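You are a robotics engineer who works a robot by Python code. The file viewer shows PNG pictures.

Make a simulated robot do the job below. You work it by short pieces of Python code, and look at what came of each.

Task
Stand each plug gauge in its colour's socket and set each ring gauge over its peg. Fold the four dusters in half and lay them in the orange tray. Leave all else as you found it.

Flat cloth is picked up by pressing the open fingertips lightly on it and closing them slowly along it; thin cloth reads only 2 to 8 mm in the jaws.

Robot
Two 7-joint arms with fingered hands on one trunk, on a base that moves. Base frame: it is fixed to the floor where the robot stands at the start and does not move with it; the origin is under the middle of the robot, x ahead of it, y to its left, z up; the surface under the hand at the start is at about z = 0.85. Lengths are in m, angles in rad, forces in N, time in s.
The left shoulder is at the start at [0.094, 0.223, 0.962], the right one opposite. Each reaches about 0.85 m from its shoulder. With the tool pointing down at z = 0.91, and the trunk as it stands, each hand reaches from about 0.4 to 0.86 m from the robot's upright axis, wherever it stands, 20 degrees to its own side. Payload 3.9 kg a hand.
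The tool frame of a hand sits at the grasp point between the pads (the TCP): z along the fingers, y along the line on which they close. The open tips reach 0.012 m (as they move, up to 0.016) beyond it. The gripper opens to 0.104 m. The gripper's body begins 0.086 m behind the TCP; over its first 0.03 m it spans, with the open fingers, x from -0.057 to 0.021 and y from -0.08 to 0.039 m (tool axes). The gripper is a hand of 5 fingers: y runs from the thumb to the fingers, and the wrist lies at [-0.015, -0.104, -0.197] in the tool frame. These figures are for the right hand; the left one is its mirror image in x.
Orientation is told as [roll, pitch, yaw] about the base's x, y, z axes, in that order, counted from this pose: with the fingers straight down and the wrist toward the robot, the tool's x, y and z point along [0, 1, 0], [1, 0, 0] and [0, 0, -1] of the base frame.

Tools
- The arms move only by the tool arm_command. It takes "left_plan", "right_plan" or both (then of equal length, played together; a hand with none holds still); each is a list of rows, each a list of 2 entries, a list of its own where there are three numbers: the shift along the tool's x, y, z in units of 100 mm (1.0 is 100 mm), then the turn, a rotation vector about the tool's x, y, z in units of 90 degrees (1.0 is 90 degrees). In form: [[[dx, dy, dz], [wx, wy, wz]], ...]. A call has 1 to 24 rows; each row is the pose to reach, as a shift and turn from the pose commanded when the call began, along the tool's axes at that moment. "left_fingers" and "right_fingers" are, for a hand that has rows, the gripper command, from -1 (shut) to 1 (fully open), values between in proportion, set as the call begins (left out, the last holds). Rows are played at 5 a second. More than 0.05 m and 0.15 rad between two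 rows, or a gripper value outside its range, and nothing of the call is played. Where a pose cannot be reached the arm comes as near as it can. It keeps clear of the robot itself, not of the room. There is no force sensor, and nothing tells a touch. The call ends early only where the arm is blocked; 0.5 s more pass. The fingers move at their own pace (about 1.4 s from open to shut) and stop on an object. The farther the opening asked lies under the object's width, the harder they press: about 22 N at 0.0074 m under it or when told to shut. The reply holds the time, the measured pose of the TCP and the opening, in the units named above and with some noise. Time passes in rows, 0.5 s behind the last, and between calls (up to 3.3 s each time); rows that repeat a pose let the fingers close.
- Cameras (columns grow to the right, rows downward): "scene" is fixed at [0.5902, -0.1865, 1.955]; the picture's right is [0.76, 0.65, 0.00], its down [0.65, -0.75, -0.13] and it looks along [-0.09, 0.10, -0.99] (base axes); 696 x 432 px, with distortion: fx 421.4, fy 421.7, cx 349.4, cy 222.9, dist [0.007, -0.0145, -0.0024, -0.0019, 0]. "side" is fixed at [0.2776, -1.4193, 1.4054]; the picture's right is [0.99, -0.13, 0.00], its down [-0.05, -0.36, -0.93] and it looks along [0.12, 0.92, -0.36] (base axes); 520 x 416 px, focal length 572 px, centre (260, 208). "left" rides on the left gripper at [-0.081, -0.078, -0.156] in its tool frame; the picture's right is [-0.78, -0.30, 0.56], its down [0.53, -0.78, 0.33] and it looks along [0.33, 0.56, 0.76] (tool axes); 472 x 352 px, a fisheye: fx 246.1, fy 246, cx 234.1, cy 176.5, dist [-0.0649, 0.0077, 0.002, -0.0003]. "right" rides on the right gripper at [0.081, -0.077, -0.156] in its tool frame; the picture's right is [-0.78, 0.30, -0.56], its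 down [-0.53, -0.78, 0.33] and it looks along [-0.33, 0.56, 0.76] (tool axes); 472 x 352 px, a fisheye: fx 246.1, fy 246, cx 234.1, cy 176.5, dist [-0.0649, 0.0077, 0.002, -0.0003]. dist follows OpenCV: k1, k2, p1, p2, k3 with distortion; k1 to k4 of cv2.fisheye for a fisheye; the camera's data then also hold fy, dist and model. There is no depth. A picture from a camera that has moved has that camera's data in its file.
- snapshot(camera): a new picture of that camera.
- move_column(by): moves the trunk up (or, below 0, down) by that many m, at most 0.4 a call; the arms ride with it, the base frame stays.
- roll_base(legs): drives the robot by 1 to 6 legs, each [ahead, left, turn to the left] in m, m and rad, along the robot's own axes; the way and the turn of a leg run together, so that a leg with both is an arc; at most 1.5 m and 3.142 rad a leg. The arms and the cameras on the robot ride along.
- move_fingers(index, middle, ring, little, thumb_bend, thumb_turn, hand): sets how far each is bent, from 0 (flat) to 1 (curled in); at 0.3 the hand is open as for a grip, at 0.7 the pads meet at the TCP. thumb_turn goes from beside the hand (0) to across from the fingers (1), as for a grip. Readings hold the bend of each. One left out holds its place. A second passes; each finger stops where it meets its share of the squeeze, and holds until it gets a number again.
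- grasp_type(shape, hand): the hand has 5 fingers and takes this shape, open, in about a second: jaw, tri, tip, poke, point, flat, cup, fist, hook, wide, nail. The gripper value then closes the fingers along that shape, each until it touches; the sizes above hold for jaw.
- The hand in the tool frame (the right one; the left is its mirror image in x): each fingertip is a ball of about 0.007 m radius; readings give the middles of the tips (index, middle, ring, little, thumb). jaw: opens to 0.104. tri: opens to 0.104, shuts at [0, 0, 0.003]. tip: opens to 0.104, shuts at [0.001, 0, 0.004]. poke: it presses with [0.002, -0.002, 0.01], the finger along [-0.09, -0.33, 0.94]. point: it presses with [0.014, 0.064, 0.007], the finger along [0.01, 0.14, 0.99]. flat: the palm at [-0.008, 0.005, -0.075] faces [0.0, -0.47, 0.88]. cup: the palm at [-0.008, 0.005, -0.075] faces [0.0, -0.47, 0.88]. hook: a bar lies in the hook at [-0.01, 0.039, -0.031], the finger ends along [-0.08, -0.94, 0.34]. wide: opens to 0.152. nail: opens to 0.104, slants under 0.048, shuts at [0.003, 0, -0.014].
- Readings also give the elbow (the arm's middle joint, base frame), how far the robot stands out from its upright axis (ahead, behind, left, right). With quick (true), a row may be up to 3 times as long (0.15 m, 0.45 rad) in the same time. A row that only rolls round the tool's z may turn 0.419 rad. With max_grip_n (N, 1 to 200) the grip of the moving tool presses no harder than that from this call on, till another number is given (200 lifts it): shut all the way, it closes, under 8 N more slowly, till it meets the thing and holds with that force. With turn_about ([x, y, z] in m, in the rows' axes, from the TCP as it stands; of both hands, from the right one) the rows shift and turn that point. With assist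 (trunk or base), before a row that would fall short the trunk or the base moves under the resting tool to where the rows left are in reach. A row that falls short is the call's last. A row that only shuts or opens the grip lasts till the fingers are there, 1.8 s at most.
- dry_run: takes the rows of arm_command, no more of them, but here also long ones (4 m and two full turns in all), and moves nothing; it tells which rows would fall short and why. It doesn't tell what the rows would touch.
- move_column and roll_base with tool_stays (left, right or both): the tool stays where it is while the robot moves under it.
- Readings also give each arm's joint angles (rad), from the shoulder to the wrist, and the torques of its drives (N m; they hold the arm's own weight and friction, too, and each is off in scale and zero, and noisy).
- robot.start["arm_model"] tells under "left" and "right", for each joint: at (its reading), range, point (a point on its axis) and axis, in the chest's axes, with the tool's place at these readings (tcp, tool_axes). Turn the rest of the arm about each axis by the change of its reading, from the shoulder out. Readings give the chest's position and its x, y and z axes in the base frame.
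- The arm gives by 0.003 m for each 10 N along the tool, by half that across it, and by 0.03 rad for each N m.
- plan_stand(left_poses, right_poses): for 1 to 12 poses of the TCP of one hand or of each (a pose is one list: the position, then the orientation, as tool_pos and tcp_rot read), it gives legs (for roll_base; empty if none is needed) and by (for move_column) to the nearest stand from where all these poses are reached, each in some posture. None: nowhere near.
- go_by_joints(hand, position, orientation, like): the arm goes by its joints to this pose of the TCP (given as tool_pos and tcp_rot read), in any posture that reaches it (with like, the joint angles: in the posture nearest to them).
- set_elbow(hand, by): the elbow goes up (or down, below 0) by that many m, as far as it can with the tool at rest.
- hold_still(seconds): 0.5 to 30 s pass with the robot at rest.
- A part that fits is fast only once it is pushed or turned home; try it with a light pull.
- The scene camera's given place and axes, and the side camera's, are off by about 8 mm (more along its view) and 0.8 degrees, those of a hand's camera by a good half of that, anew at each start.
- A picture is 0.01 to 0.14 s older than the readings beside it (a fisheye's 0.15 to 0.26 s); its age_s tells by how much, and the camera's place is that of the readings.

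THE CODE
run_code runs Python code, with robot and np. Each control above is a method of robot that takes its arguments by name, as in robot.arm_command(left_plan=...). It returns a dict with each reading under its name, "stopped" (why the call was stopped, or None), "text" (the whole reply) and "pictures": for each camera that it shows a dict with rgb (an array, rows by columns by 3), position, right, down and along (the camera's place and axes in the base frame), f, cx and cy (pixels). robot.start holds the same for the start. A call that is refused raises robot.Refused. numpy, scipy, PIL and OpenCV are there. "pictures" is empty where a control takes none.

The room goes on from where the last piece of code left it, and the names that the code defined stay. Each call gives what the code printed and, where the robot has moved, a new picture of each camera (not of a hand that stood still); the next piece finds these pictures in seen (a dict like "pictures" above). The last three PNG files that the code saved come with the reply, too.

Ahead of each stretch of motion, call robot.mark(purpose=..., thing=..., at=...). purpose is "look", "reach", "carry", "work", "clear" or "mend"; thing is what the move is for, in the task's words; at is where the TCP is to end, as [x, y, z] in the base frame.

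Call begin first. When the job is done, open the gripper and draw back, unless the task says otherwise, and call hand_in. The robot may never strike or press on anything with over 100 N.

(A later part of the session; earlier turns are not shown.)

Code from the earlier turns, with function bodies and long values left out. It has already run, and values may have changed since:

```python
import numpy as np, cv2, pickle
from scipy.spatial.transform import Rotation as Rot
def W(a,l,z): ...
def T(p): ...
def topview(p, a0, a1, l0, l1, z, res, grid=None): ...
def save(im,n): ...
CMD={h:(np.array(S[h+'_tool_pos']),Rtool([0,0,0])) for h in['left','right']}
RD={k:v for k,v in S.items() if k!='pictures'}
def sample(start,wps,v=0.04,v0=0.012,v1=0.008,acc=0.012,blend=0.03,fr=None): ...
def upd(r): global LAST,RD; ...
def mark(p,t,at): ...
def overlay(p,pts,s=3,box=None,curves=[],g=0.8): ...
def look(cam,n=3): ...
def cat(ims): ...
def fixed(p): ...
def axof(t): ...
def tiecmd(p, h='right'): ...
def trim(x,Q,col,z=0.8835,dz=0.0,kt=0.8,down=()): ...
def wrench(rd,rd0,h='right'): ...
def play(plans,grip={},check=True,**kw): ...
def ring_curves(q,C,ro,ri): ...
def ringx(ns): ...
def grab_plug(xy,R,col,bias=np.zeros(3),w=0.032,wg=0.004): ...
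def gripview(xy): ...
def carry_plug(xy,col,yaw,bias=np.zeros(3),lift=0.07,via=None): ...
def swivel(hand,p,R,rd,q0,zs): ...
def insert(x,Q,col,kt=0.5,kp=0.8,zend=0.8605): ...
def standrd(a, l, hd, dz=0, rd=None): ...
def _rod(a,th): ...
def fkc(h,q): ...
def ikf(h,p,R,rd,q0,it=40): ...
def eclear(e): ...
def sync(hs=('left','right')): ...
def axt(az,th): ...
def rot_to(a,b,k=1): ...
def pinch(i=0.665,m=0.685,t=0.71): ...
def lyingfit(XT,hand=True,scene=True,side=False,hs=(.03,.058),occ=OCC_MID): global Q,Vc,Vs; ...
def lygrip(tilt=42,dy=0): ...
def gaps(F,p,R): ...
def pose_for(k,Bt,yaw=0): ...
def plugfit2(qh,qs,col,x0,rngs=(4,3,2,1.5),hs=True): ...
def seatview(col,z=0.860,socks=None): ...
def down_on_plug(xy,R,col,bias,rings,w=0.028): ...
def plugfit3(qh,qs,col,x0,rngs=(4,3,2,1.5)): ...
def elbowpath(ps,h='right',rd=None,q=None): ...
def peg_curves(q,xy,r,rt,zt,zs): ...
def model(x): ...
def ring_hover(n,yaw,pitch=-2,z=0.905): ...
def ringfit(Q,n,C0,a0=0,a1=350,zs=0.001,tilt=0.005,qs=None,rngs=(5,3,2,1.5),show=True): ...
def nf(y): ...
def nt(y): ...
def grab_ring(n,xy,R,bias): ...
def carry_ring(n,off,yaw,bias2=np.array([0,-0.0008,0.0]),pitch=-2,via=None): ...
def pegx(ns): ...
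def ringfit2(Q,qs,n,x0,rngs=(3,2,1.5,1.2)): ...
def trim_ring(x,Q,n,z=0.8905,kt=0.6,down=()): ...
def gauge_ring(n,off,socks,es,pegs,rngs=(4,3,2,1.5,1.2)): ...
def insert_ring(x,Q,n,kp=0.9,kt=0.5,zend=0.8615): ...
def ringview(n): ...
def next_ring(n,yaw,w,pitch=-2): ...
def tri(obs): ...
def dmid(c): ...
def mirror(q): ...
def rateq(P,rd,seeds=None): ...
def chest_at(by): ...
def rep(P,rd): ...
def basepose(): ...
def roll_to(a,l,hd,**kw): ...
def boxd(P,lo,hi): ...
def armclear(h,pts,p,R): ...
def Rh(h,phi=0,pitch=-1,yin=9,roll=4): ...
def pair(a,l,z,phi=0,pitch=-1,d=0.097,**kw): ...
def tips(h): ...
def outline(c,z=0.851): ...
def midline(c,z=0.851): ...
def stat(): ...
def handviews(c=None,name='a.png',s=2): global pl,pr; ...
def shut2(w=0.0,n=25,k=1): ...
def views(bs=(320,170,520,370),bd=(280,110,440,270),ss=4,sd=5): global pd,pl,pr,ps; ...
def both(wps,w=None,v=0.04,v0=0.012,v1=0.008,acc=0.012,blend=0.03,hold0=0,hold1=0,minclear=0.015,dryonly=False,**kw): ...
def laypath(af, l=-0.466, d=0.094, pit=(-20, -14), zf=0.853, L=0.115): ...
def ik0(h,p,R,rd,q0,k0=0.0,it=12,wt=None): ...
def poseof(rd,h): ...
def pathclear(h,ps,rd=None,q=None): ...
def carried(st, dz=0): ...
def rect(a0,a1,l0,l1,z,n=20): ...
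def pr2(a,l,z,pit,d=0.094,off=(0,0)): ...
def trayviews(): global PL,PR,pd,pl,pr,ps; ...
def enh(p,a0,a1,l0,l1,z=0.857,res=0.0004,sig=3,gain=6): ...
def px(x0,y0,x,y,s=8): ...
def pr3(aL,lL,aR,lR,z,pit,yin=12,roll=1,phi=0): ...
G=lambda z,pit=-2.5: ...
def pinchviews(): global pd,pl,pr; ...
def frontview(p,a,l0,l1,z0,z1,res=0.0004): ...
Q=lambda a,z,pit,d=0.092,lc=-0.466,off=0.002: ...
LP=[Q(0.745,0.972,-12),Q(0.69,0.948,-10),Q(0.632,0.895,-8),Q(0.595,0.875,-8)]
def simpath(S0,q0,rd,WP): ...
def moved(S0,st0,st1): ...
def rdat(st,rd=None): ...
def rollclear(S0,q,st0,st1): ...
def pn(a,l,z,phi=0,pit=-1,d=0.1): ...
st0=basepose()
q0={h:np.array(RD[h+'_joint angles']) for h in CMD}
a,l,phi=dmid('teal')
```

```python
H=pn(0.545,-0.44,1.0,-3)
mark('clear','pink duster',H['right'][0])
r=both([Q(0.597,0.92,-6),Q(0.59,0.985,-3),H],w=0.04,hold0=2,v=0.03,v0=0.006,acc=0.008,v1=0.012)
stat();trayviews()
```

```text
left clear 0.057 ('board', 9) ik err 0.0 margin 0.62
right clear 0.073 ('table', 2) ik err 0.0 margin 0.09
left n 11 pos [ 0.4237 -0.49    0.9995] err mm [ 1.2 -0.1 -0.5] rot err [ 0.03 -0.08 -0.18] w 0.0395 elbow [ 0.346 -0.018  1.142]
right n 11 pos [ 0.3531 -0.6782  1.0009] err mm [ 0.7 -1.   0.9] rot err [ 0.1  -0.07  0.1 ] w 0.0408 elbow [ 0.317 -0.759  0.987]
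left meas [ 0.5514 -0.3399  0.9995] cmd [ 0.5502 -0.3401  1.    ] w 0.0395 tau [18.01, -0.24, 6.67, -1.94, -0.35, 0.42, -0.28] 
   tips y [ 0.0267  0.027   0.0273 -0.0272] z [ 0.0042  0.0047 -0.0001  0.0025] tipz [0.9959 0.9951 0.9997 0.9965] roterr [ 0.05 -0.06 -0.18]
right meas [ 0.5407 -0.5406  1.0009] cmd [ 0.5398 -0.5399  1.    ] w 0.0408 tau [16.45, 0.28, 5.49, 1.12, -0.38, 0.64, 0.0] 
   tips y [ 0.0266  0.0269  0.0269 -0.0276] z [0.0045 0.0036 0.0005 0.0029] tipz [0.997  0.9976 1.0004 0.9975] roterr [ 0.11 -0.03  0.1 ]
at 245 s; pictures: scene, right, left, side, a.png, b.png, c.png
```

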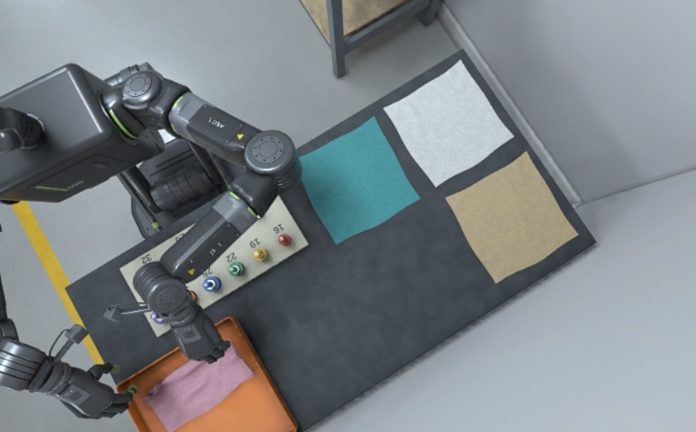

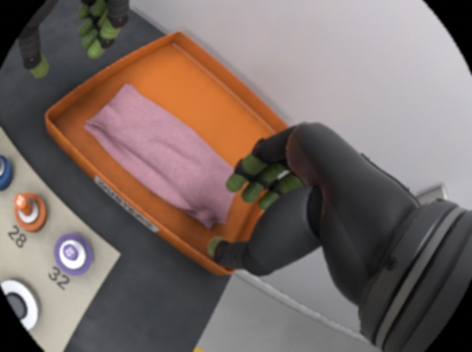

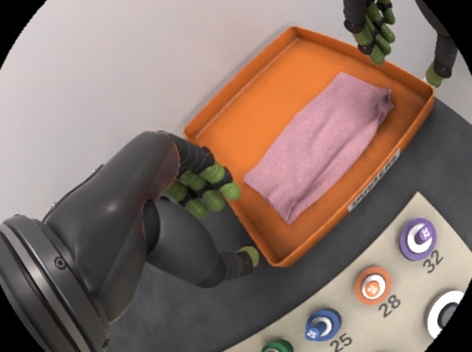

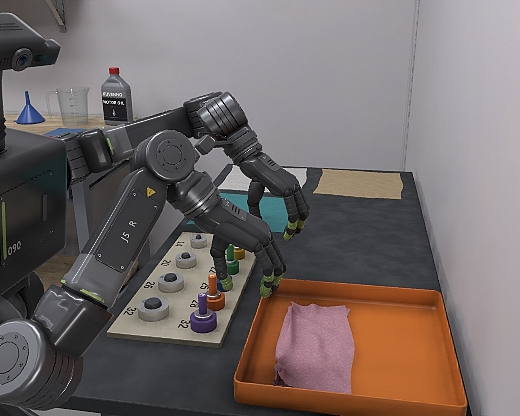

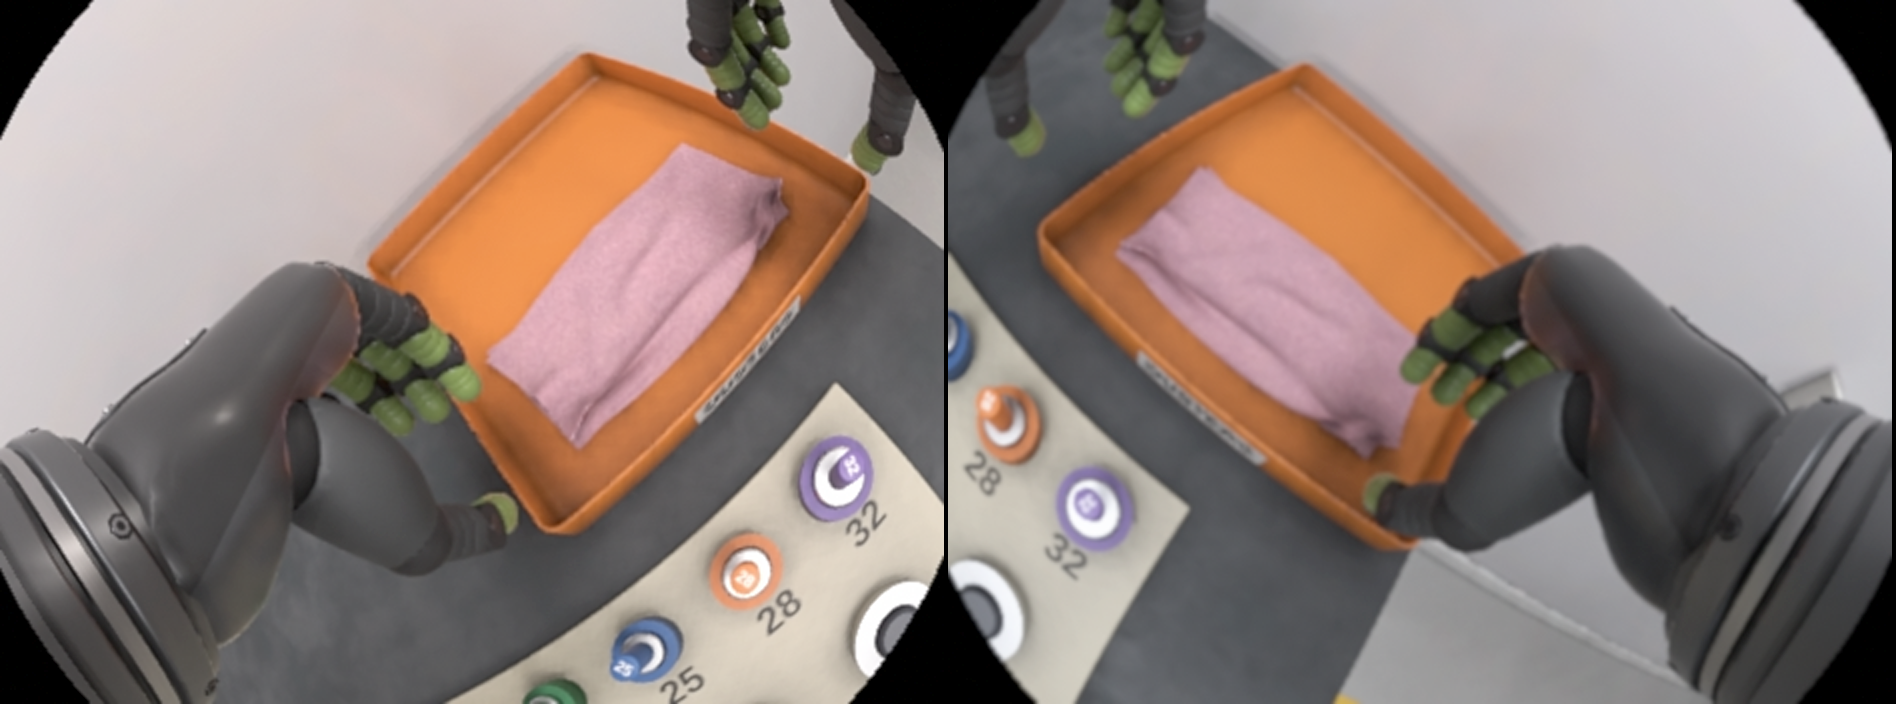

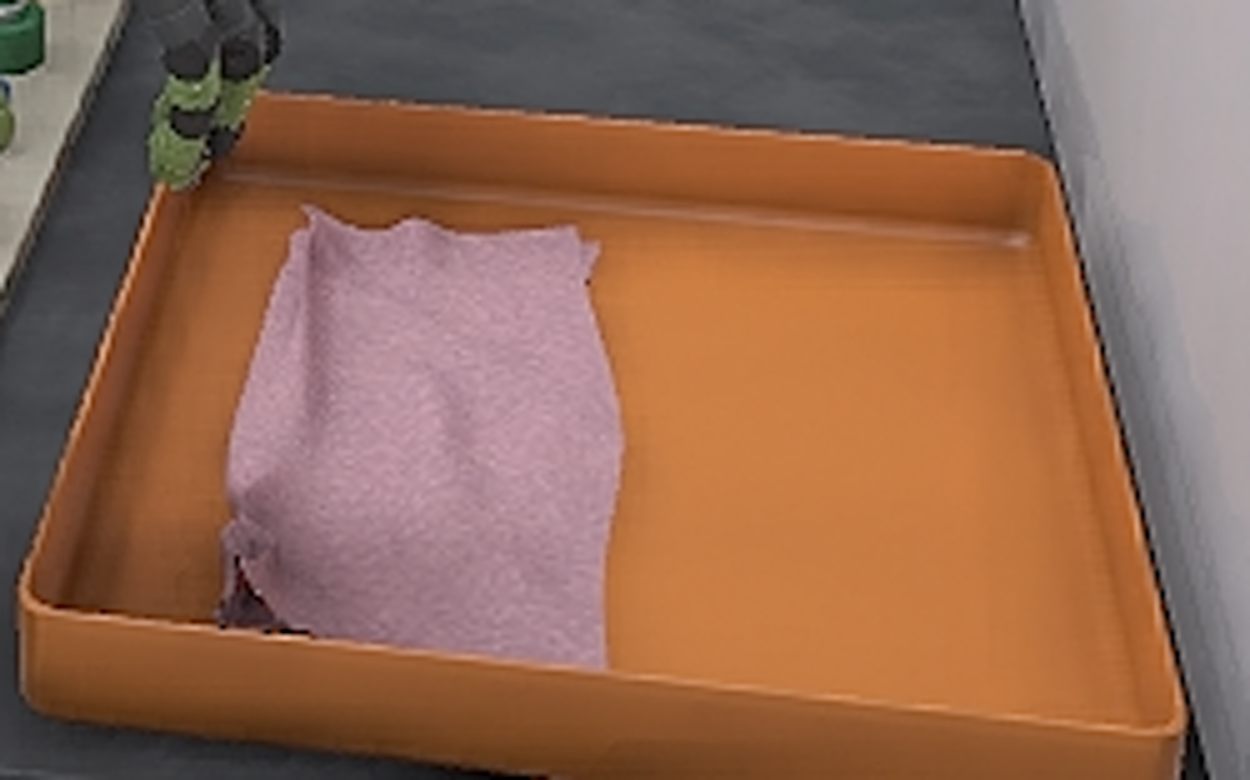

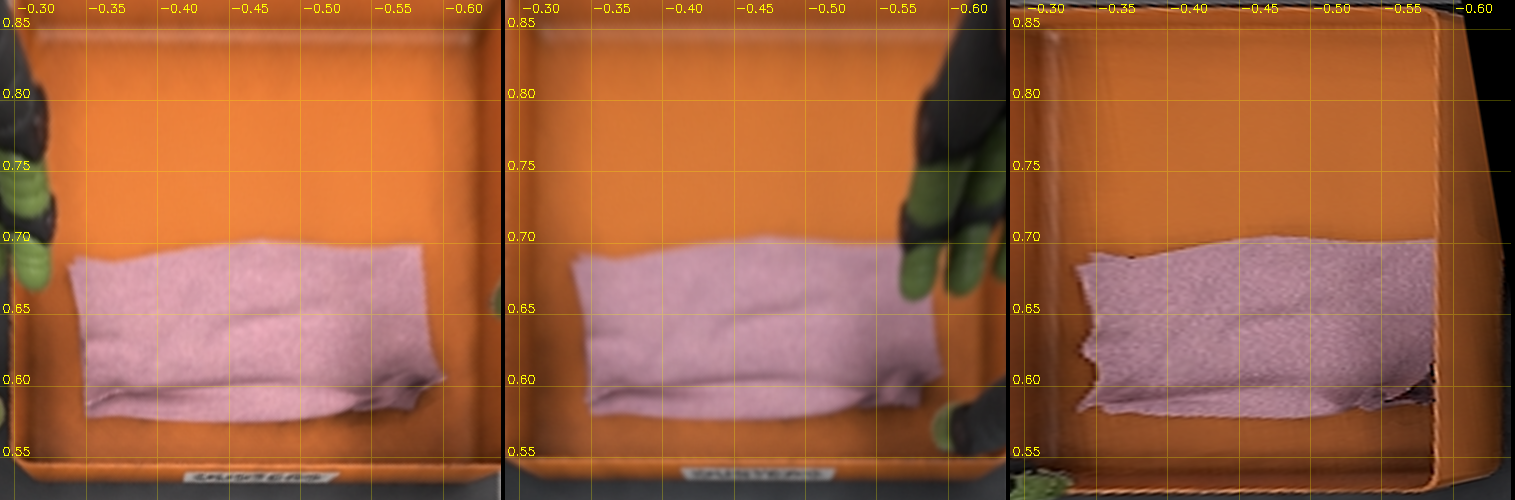

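```python
a,l,phi=dmid('teal');mark('reach','teal duster',pn(a,l,0.86,phi)['right'][0])
r=robot.set_elbow(hand='right',by=0.12);upd(r);print(r['stopped'],RD['right_joint angles'],T(np.array(RD['right_elbow'])).round(3))
assert RD['right_elbow'][2]>1.06
roll_to(-0.085,0.134,-20.3)
stat();print(RD['left_joint angles'],RD['right_joint angles'],[T(np.array(RD[h+'_elbow'])).round(3) for h in('left','right')])
pl=look('left');pr=look('right');ps=fixed(look('scene'))
PL=tiecmd(pl,'left');PR=tiecmd(pr,'right')
save(cat([overlay(p,[],2,curves=[outline('teal'),midline('teal')]) for p in(PL,PR)]),'a.png')
save(cat([topview(p,0.24,0.57,-0.04,0.31,0.851,0.0007,0.05) for p in(PL,PR,ps)]),'b.png')
```

```text
None [1.834, 0.661, -1.307, 1.799, 1.218, -1.459, 0.915] [ 0.285 -0.819  1.103]
leg [-0.114  0.515  0.025] None now [ -0.085   0.127 -20.283] t 249.8
left meas [0.4668 0.1886 1.0007] cmd [0.4667 0.1899 0.9992] w 0.0395 tau [18.43, 0.78, 6.13, -1.18, -0.5, 0.5, -0.25] 
   tips y [ 0.0267  0.027   0.0273 -0.0272] z [ 0.0042  0.0047 -0.0001  0.0025] tipz [0.9971 0.9964 1.001  0.9977] roterr [0. 0. 0.]
right meas [ 0.461  -0.0122  1.0013] cmd [ 0.4602 -0.0095  0.9995] w 0.0408 tau [16.61, -0.97, 6.53, -0.98, -0.65, 0.46, 0.05] 
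   tips y [ 0.0266  0.0269  0.0269 -0.0276] z [0.0045 0.0036 0.0005 0.0029] tipz [0.9974 0.998  1.0008 0.9979] roterr [0. 0. 0.]
[1.979, 0.618, -1.496, 1.798, 1.267, -1.384, 1.045] [1.833, 0.661, -1.304, 1.799, 1.216, -1.459, 0.913] [array([0.255, 0.51 , 1.14 ]), array([ 0.216, -0.298,  1.1  ])]
at 250 s; pictures: scene, right, left, side, a.png, b.png
```

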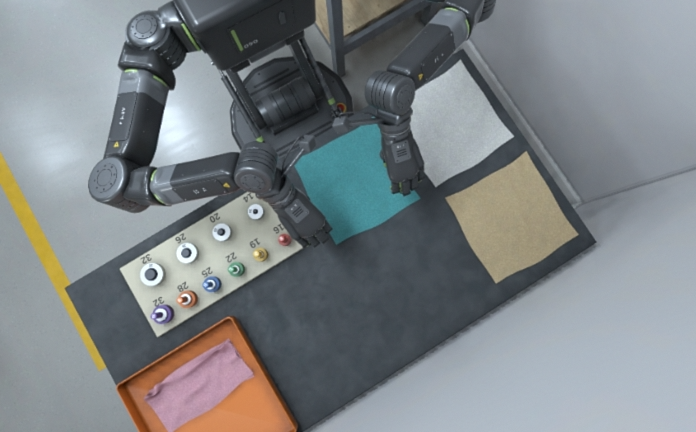

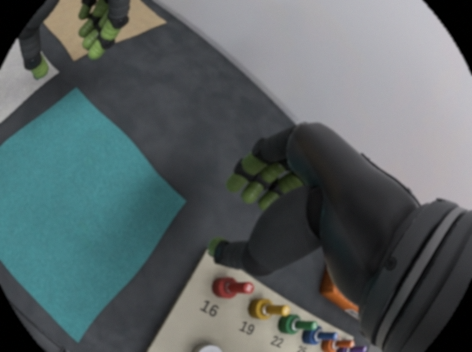

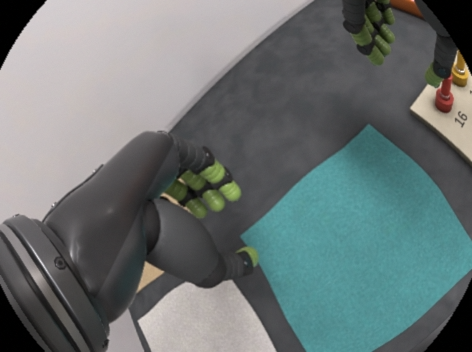

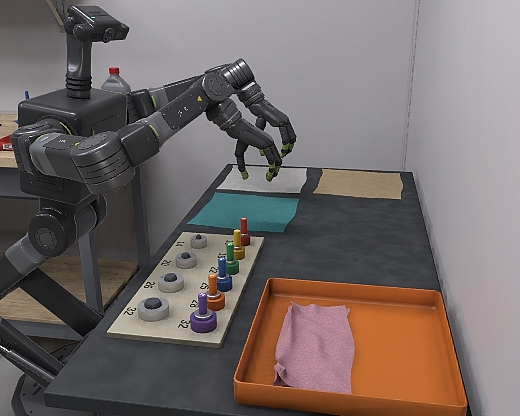

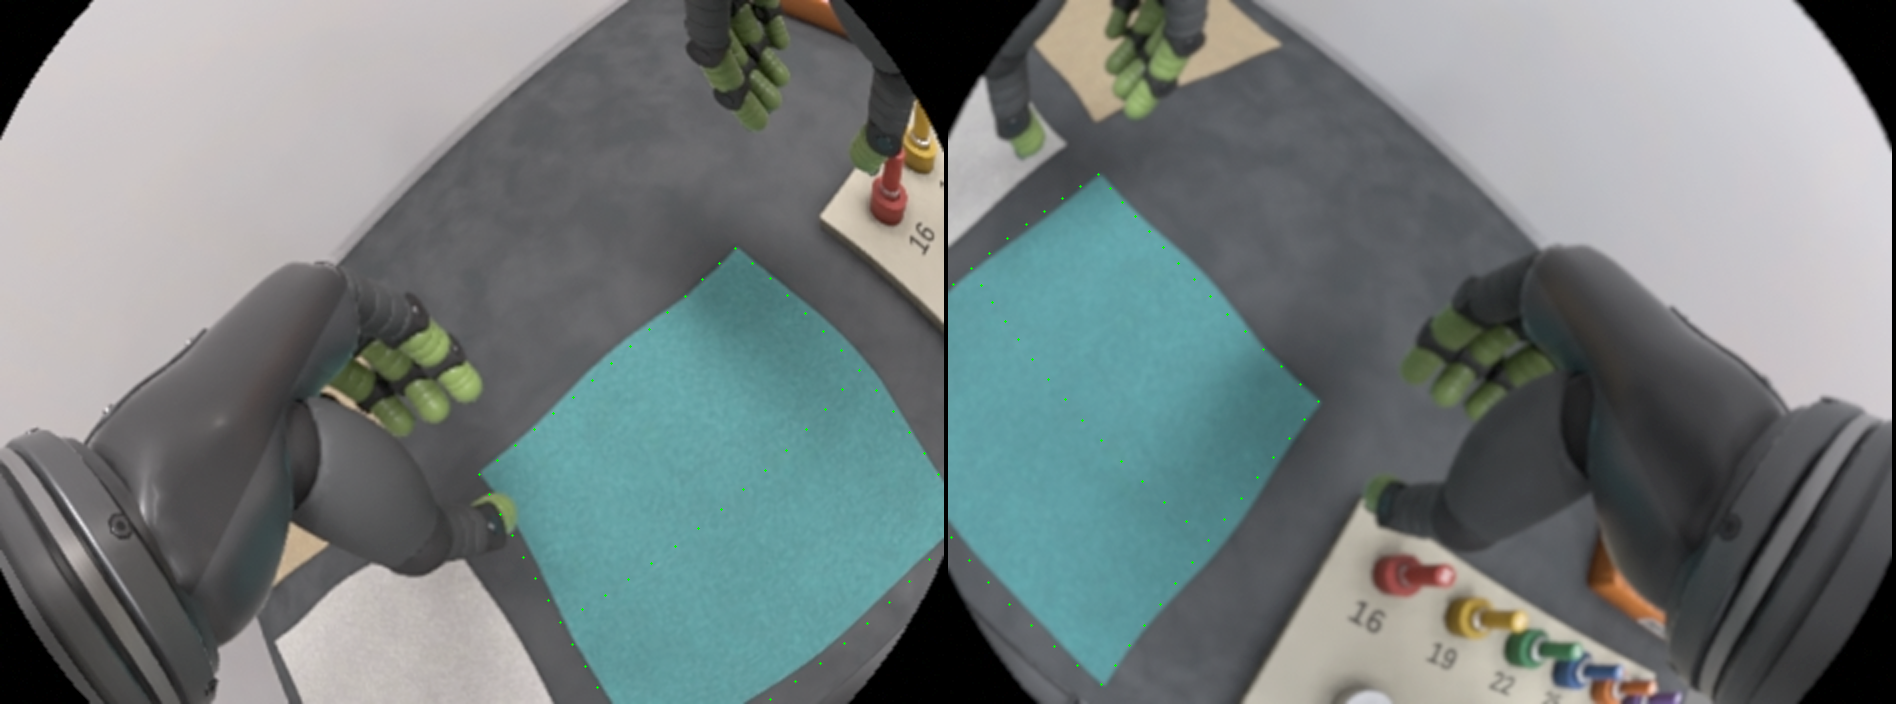

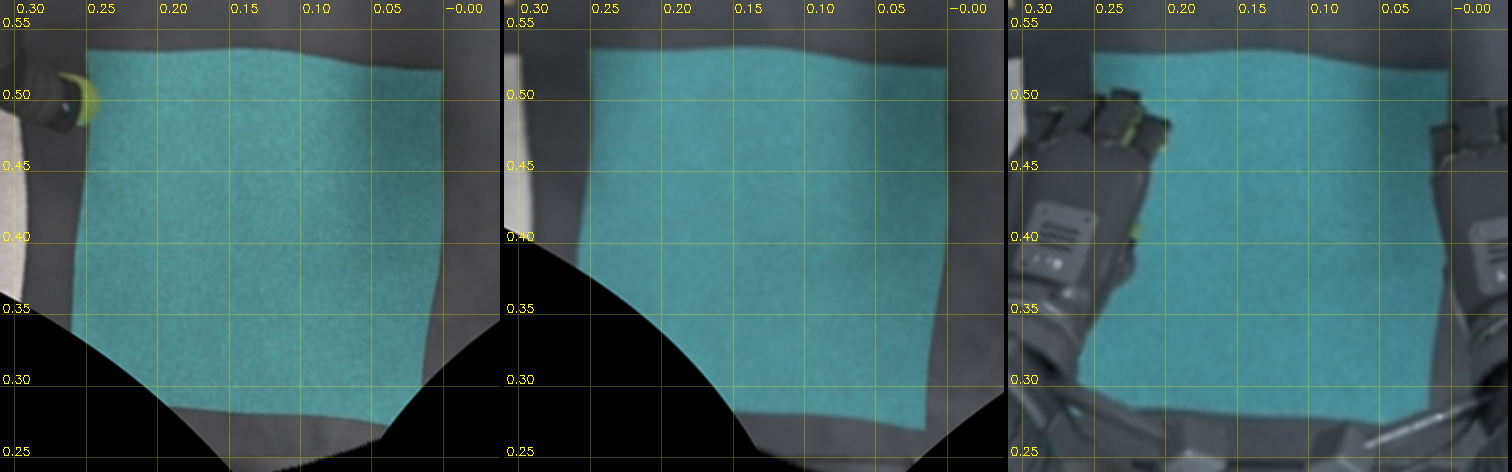

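```python
def pn(a,l,z,phi=0,pit=-1,d=0.098): return pair(a,l,z,phi,pit,d,yin=12,roll=0.5)
a,l,phi=0.405,0.129,-3.3
r=both([pn(a+0.005,l,0.91,phi),pn(a,l,0.88,phi),pn(a,l,0.8595,phi)],v=0.03,v1=0.003,acc=0.007,blend=0.02)
stat();pinchviews()
```

```text
left clear 0.059 ('table', 10) ik err 0.0 margin 0.39
right clear 0.05 ('board', 10) ik err 0.0 margin 0.43
left n 8 pos [0.4587 0.0936 0.8636] err mm [-1.1  0.7  4.1] rot err [-0.02 -0.25  0.26] w 0.0396 elbow [0.225 0.562 1.074]
right n 8 pos [ 0.3902 -0.0906  0.8619] err mm [-0.  -0.2  2.4] rot err [ 0.11 -0.01  0.15] w 0.0412 elbow [ 0.216 -0.295  1.04 ]
left meas [0.4093 0.2272 0.8636] cmd [0.4106 0.2268 0.8595] w 0.0396 tau [14.49, 0.42, 4.75, -0.67, -0.37, 0.36, -0.32] 
   tips y [ 0.0267  0.027   0.0273 -0.0272] z [ 0.0042  0.0047 -0.0001  0.0025] tipz [0.86   0.8594 0.8642 0.8605] roterr [ 0.06 -0.25  0.26]
right meas [0.3994 0.0309 0.8619] cmd [0.3994 0.0312 0.8595] w 0.0412 tau [12.44, 0.78, 4.63, -0.39, -0.51, 0.14, -0.04] 
   tips y [ 0.0266  0.0269  0.0269 -0.0276] z [0.0045 0.0036 0.0005 0.0029] tipz [0.8579 0.8587 0.8617 0.8585] roterr [0.11 0.02 0.15]
at 252 s; pictures: scene, right, left, side, a.png, c.png
```

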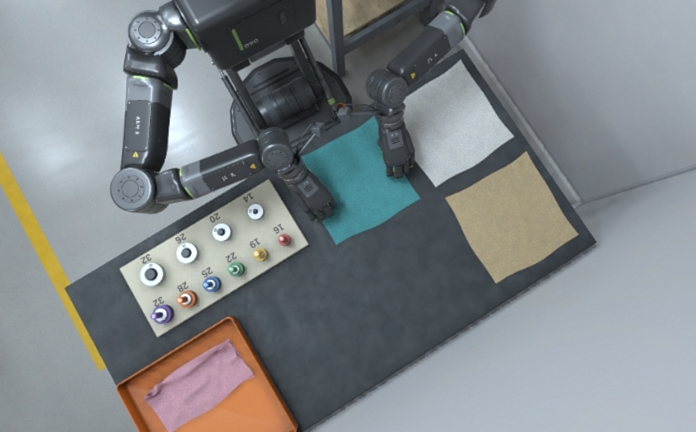

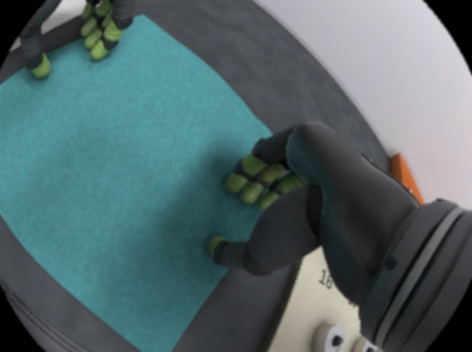

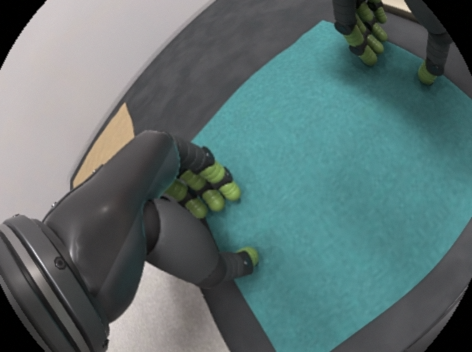

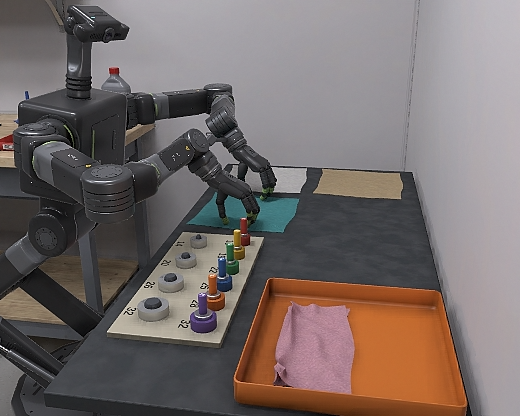

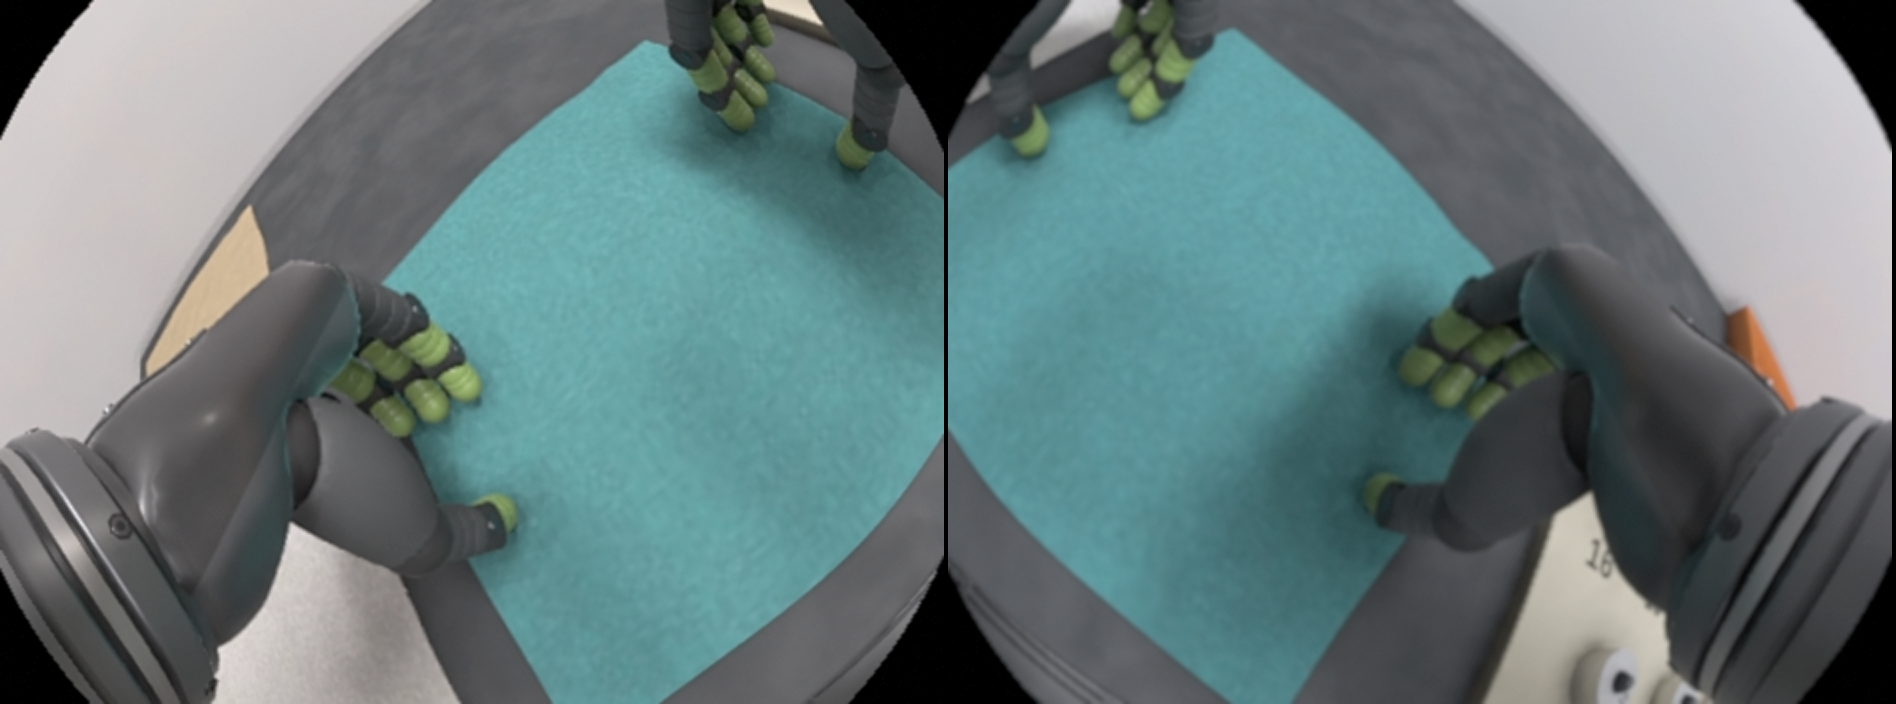

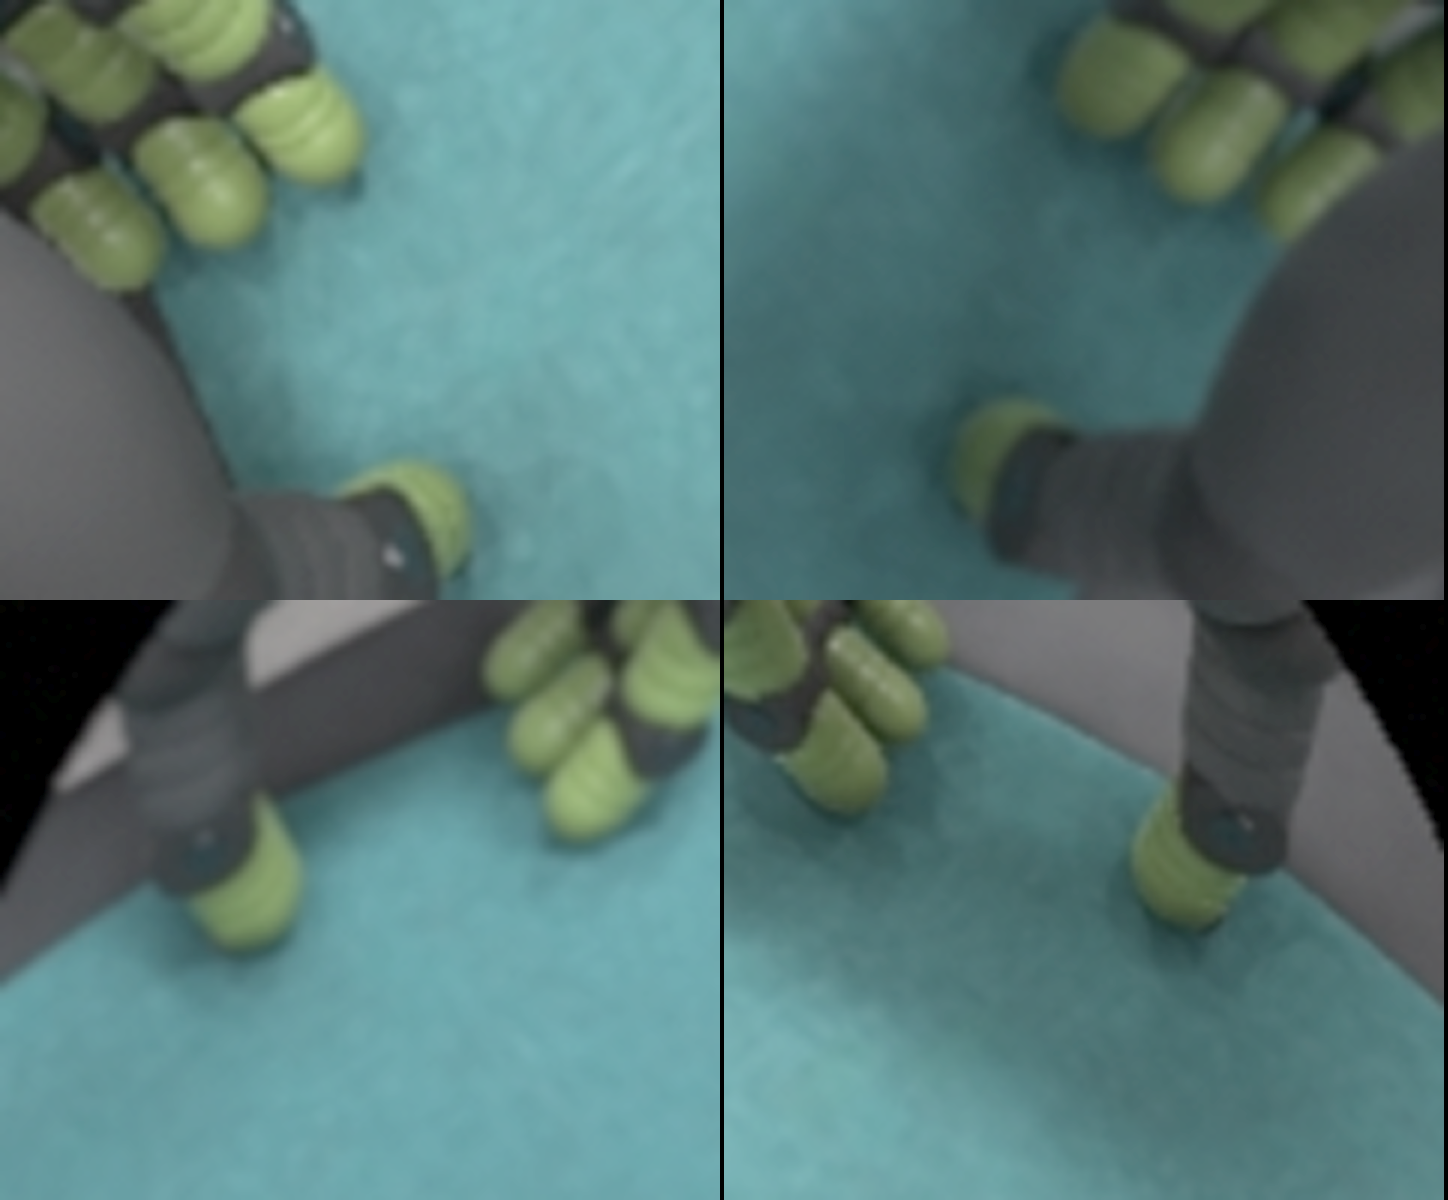

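```python
mark('work','teal duster',pn(a,l,0.99,phi)['right'][0])
P=pn(a,l,0.859,phi)
r=play({h:[P[h]]*6 for h in P},{'left':0.0,'right':0.0},max_grip_n=16)
stat();print(RD['left_bend'],RD['right_bend']);pinchviews()
```

```text
right n 6 pos [ 0.3912 -0.0896  0.8604] err mm [1.  0.8 1.4] rot err [0.12 0.04 0.15] w 0.0008 elbow [ 0.218 -0.291  1.038]
left n 6 pos [0.46   0.0932 0.8612] err mm [0.2 0.3 2.2] rot err [ 0.04 -0.16  0.26] w 0.0001 elbow [0.225 0.562 1.069]
left meas [0.4107 0.2272 0.8612] cmd [0.4106 0.2268 0.859 ] w 0.0001 tau [16.17, 0.31, 5.56, -0.18, -0.36, 0.22, -0.27] 
   tips y [-0.0029 -0.0029  0.0001 -0.0086] z [0.0023 0.003  0.0001 0.0015] tipz [0.8589 0.8581 0.861  0.8595] roterr [ 0.09 -0.14  0.26]
right meas [0.4    0.0322 0.8604] cmd [0.3994 0.0312 0.859 ] w 0.0008 tau [13.73, 0.61, 5.76, 0.28, -0.67, 0.4, 0.1] 
   tips y [-0.0019  0.0004 -0.0002 -0.0074] z [0.0032 0.0026 0.0011 0.0003] tipz [0.8572 0.8577 0.8591 0.86  ] roterr [0.1  0.08 0.15]
[0.72, 0.73, 0.72, 0.72, 0.65, 1.0] [0.71, 0.72, 0.72, 0.72, 0.65, 1.0]
at 254 s; pictures: scene, right, left, side, a.png, c.png
```

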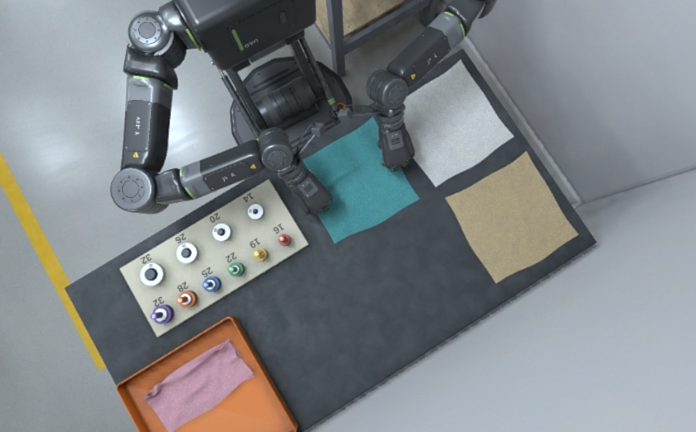

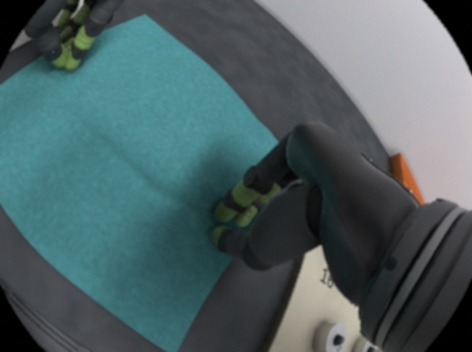

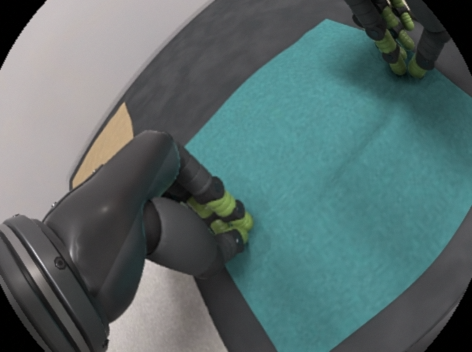

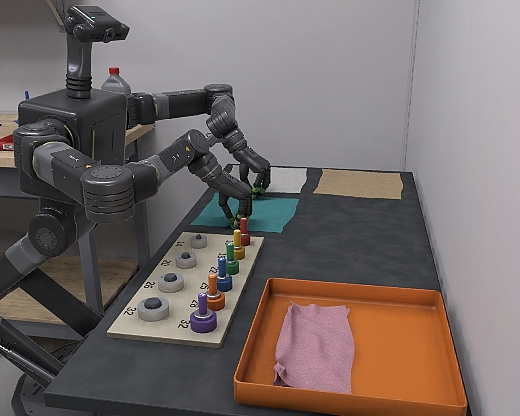

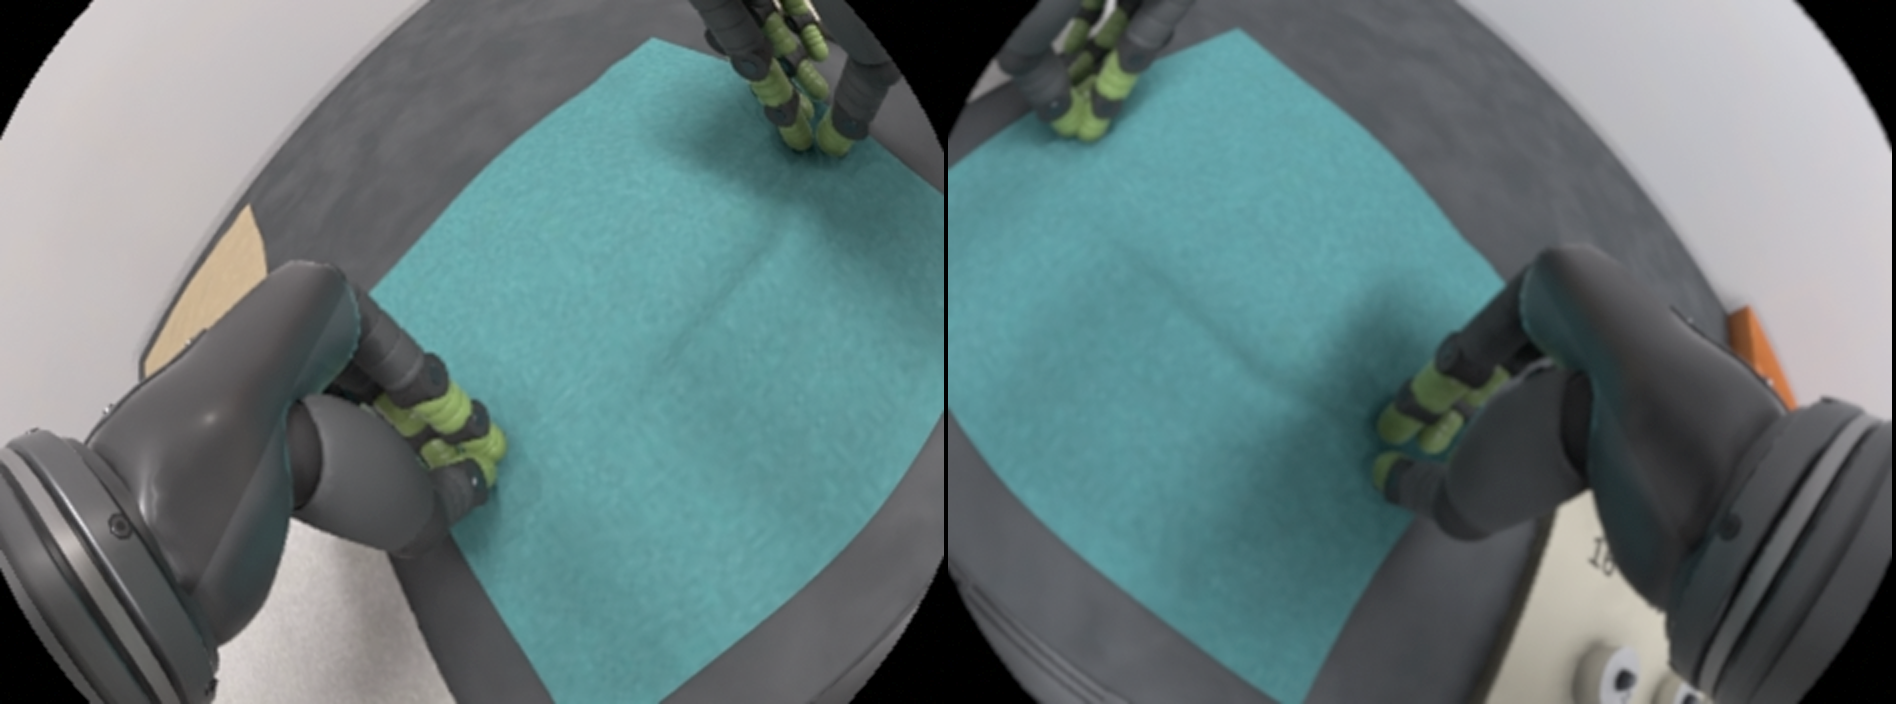

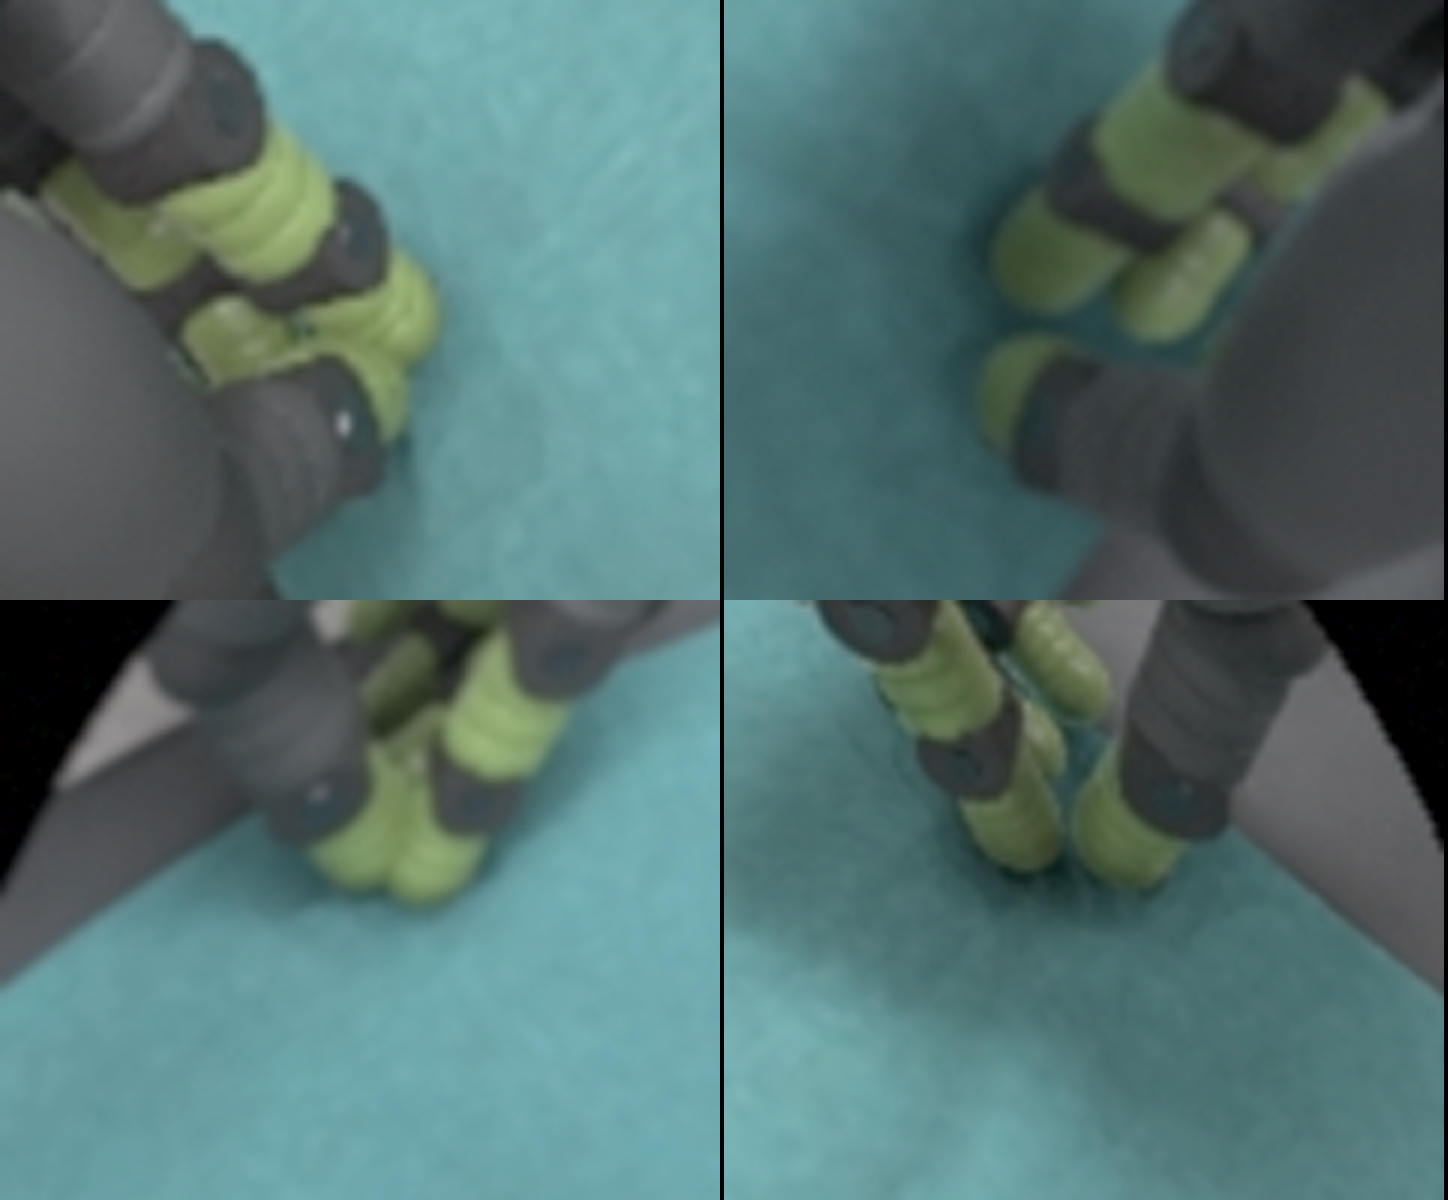

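```python
ps0=ps;PL0,PR0=PL,PR
pl=look('left',5);pr=look('right',5);ps=fixed(look('scene',5));PL=tiecmd(pl,'left');PR=tiecmd(pr,'right')
save(np.vstack([cat([topview(p,0.24,0.57,-0.04,0.31,0.851,0.0007,0.05) for p in(PL0,PR0,ps0)]),cat([topview(p,0.24,0.57,-0.04,0.31,0.851,0.0007,0.05) for p in(PL,PR,ps)])]),'a.png')
save(np.vstack([cat([overlay(pl,[],9,(200,190,280,260),g=0.6),overlay(pr,[],9,(190,190,270,260),g=0.5)]),cat([overlay(pr,[],9,(30,30,110,100),g=0.6),overlay(pl,[],9,(370,40,450,110),g=0.5)])]),'c.png')
```

```text
at 254 s; pictures: a.png, c.png
```

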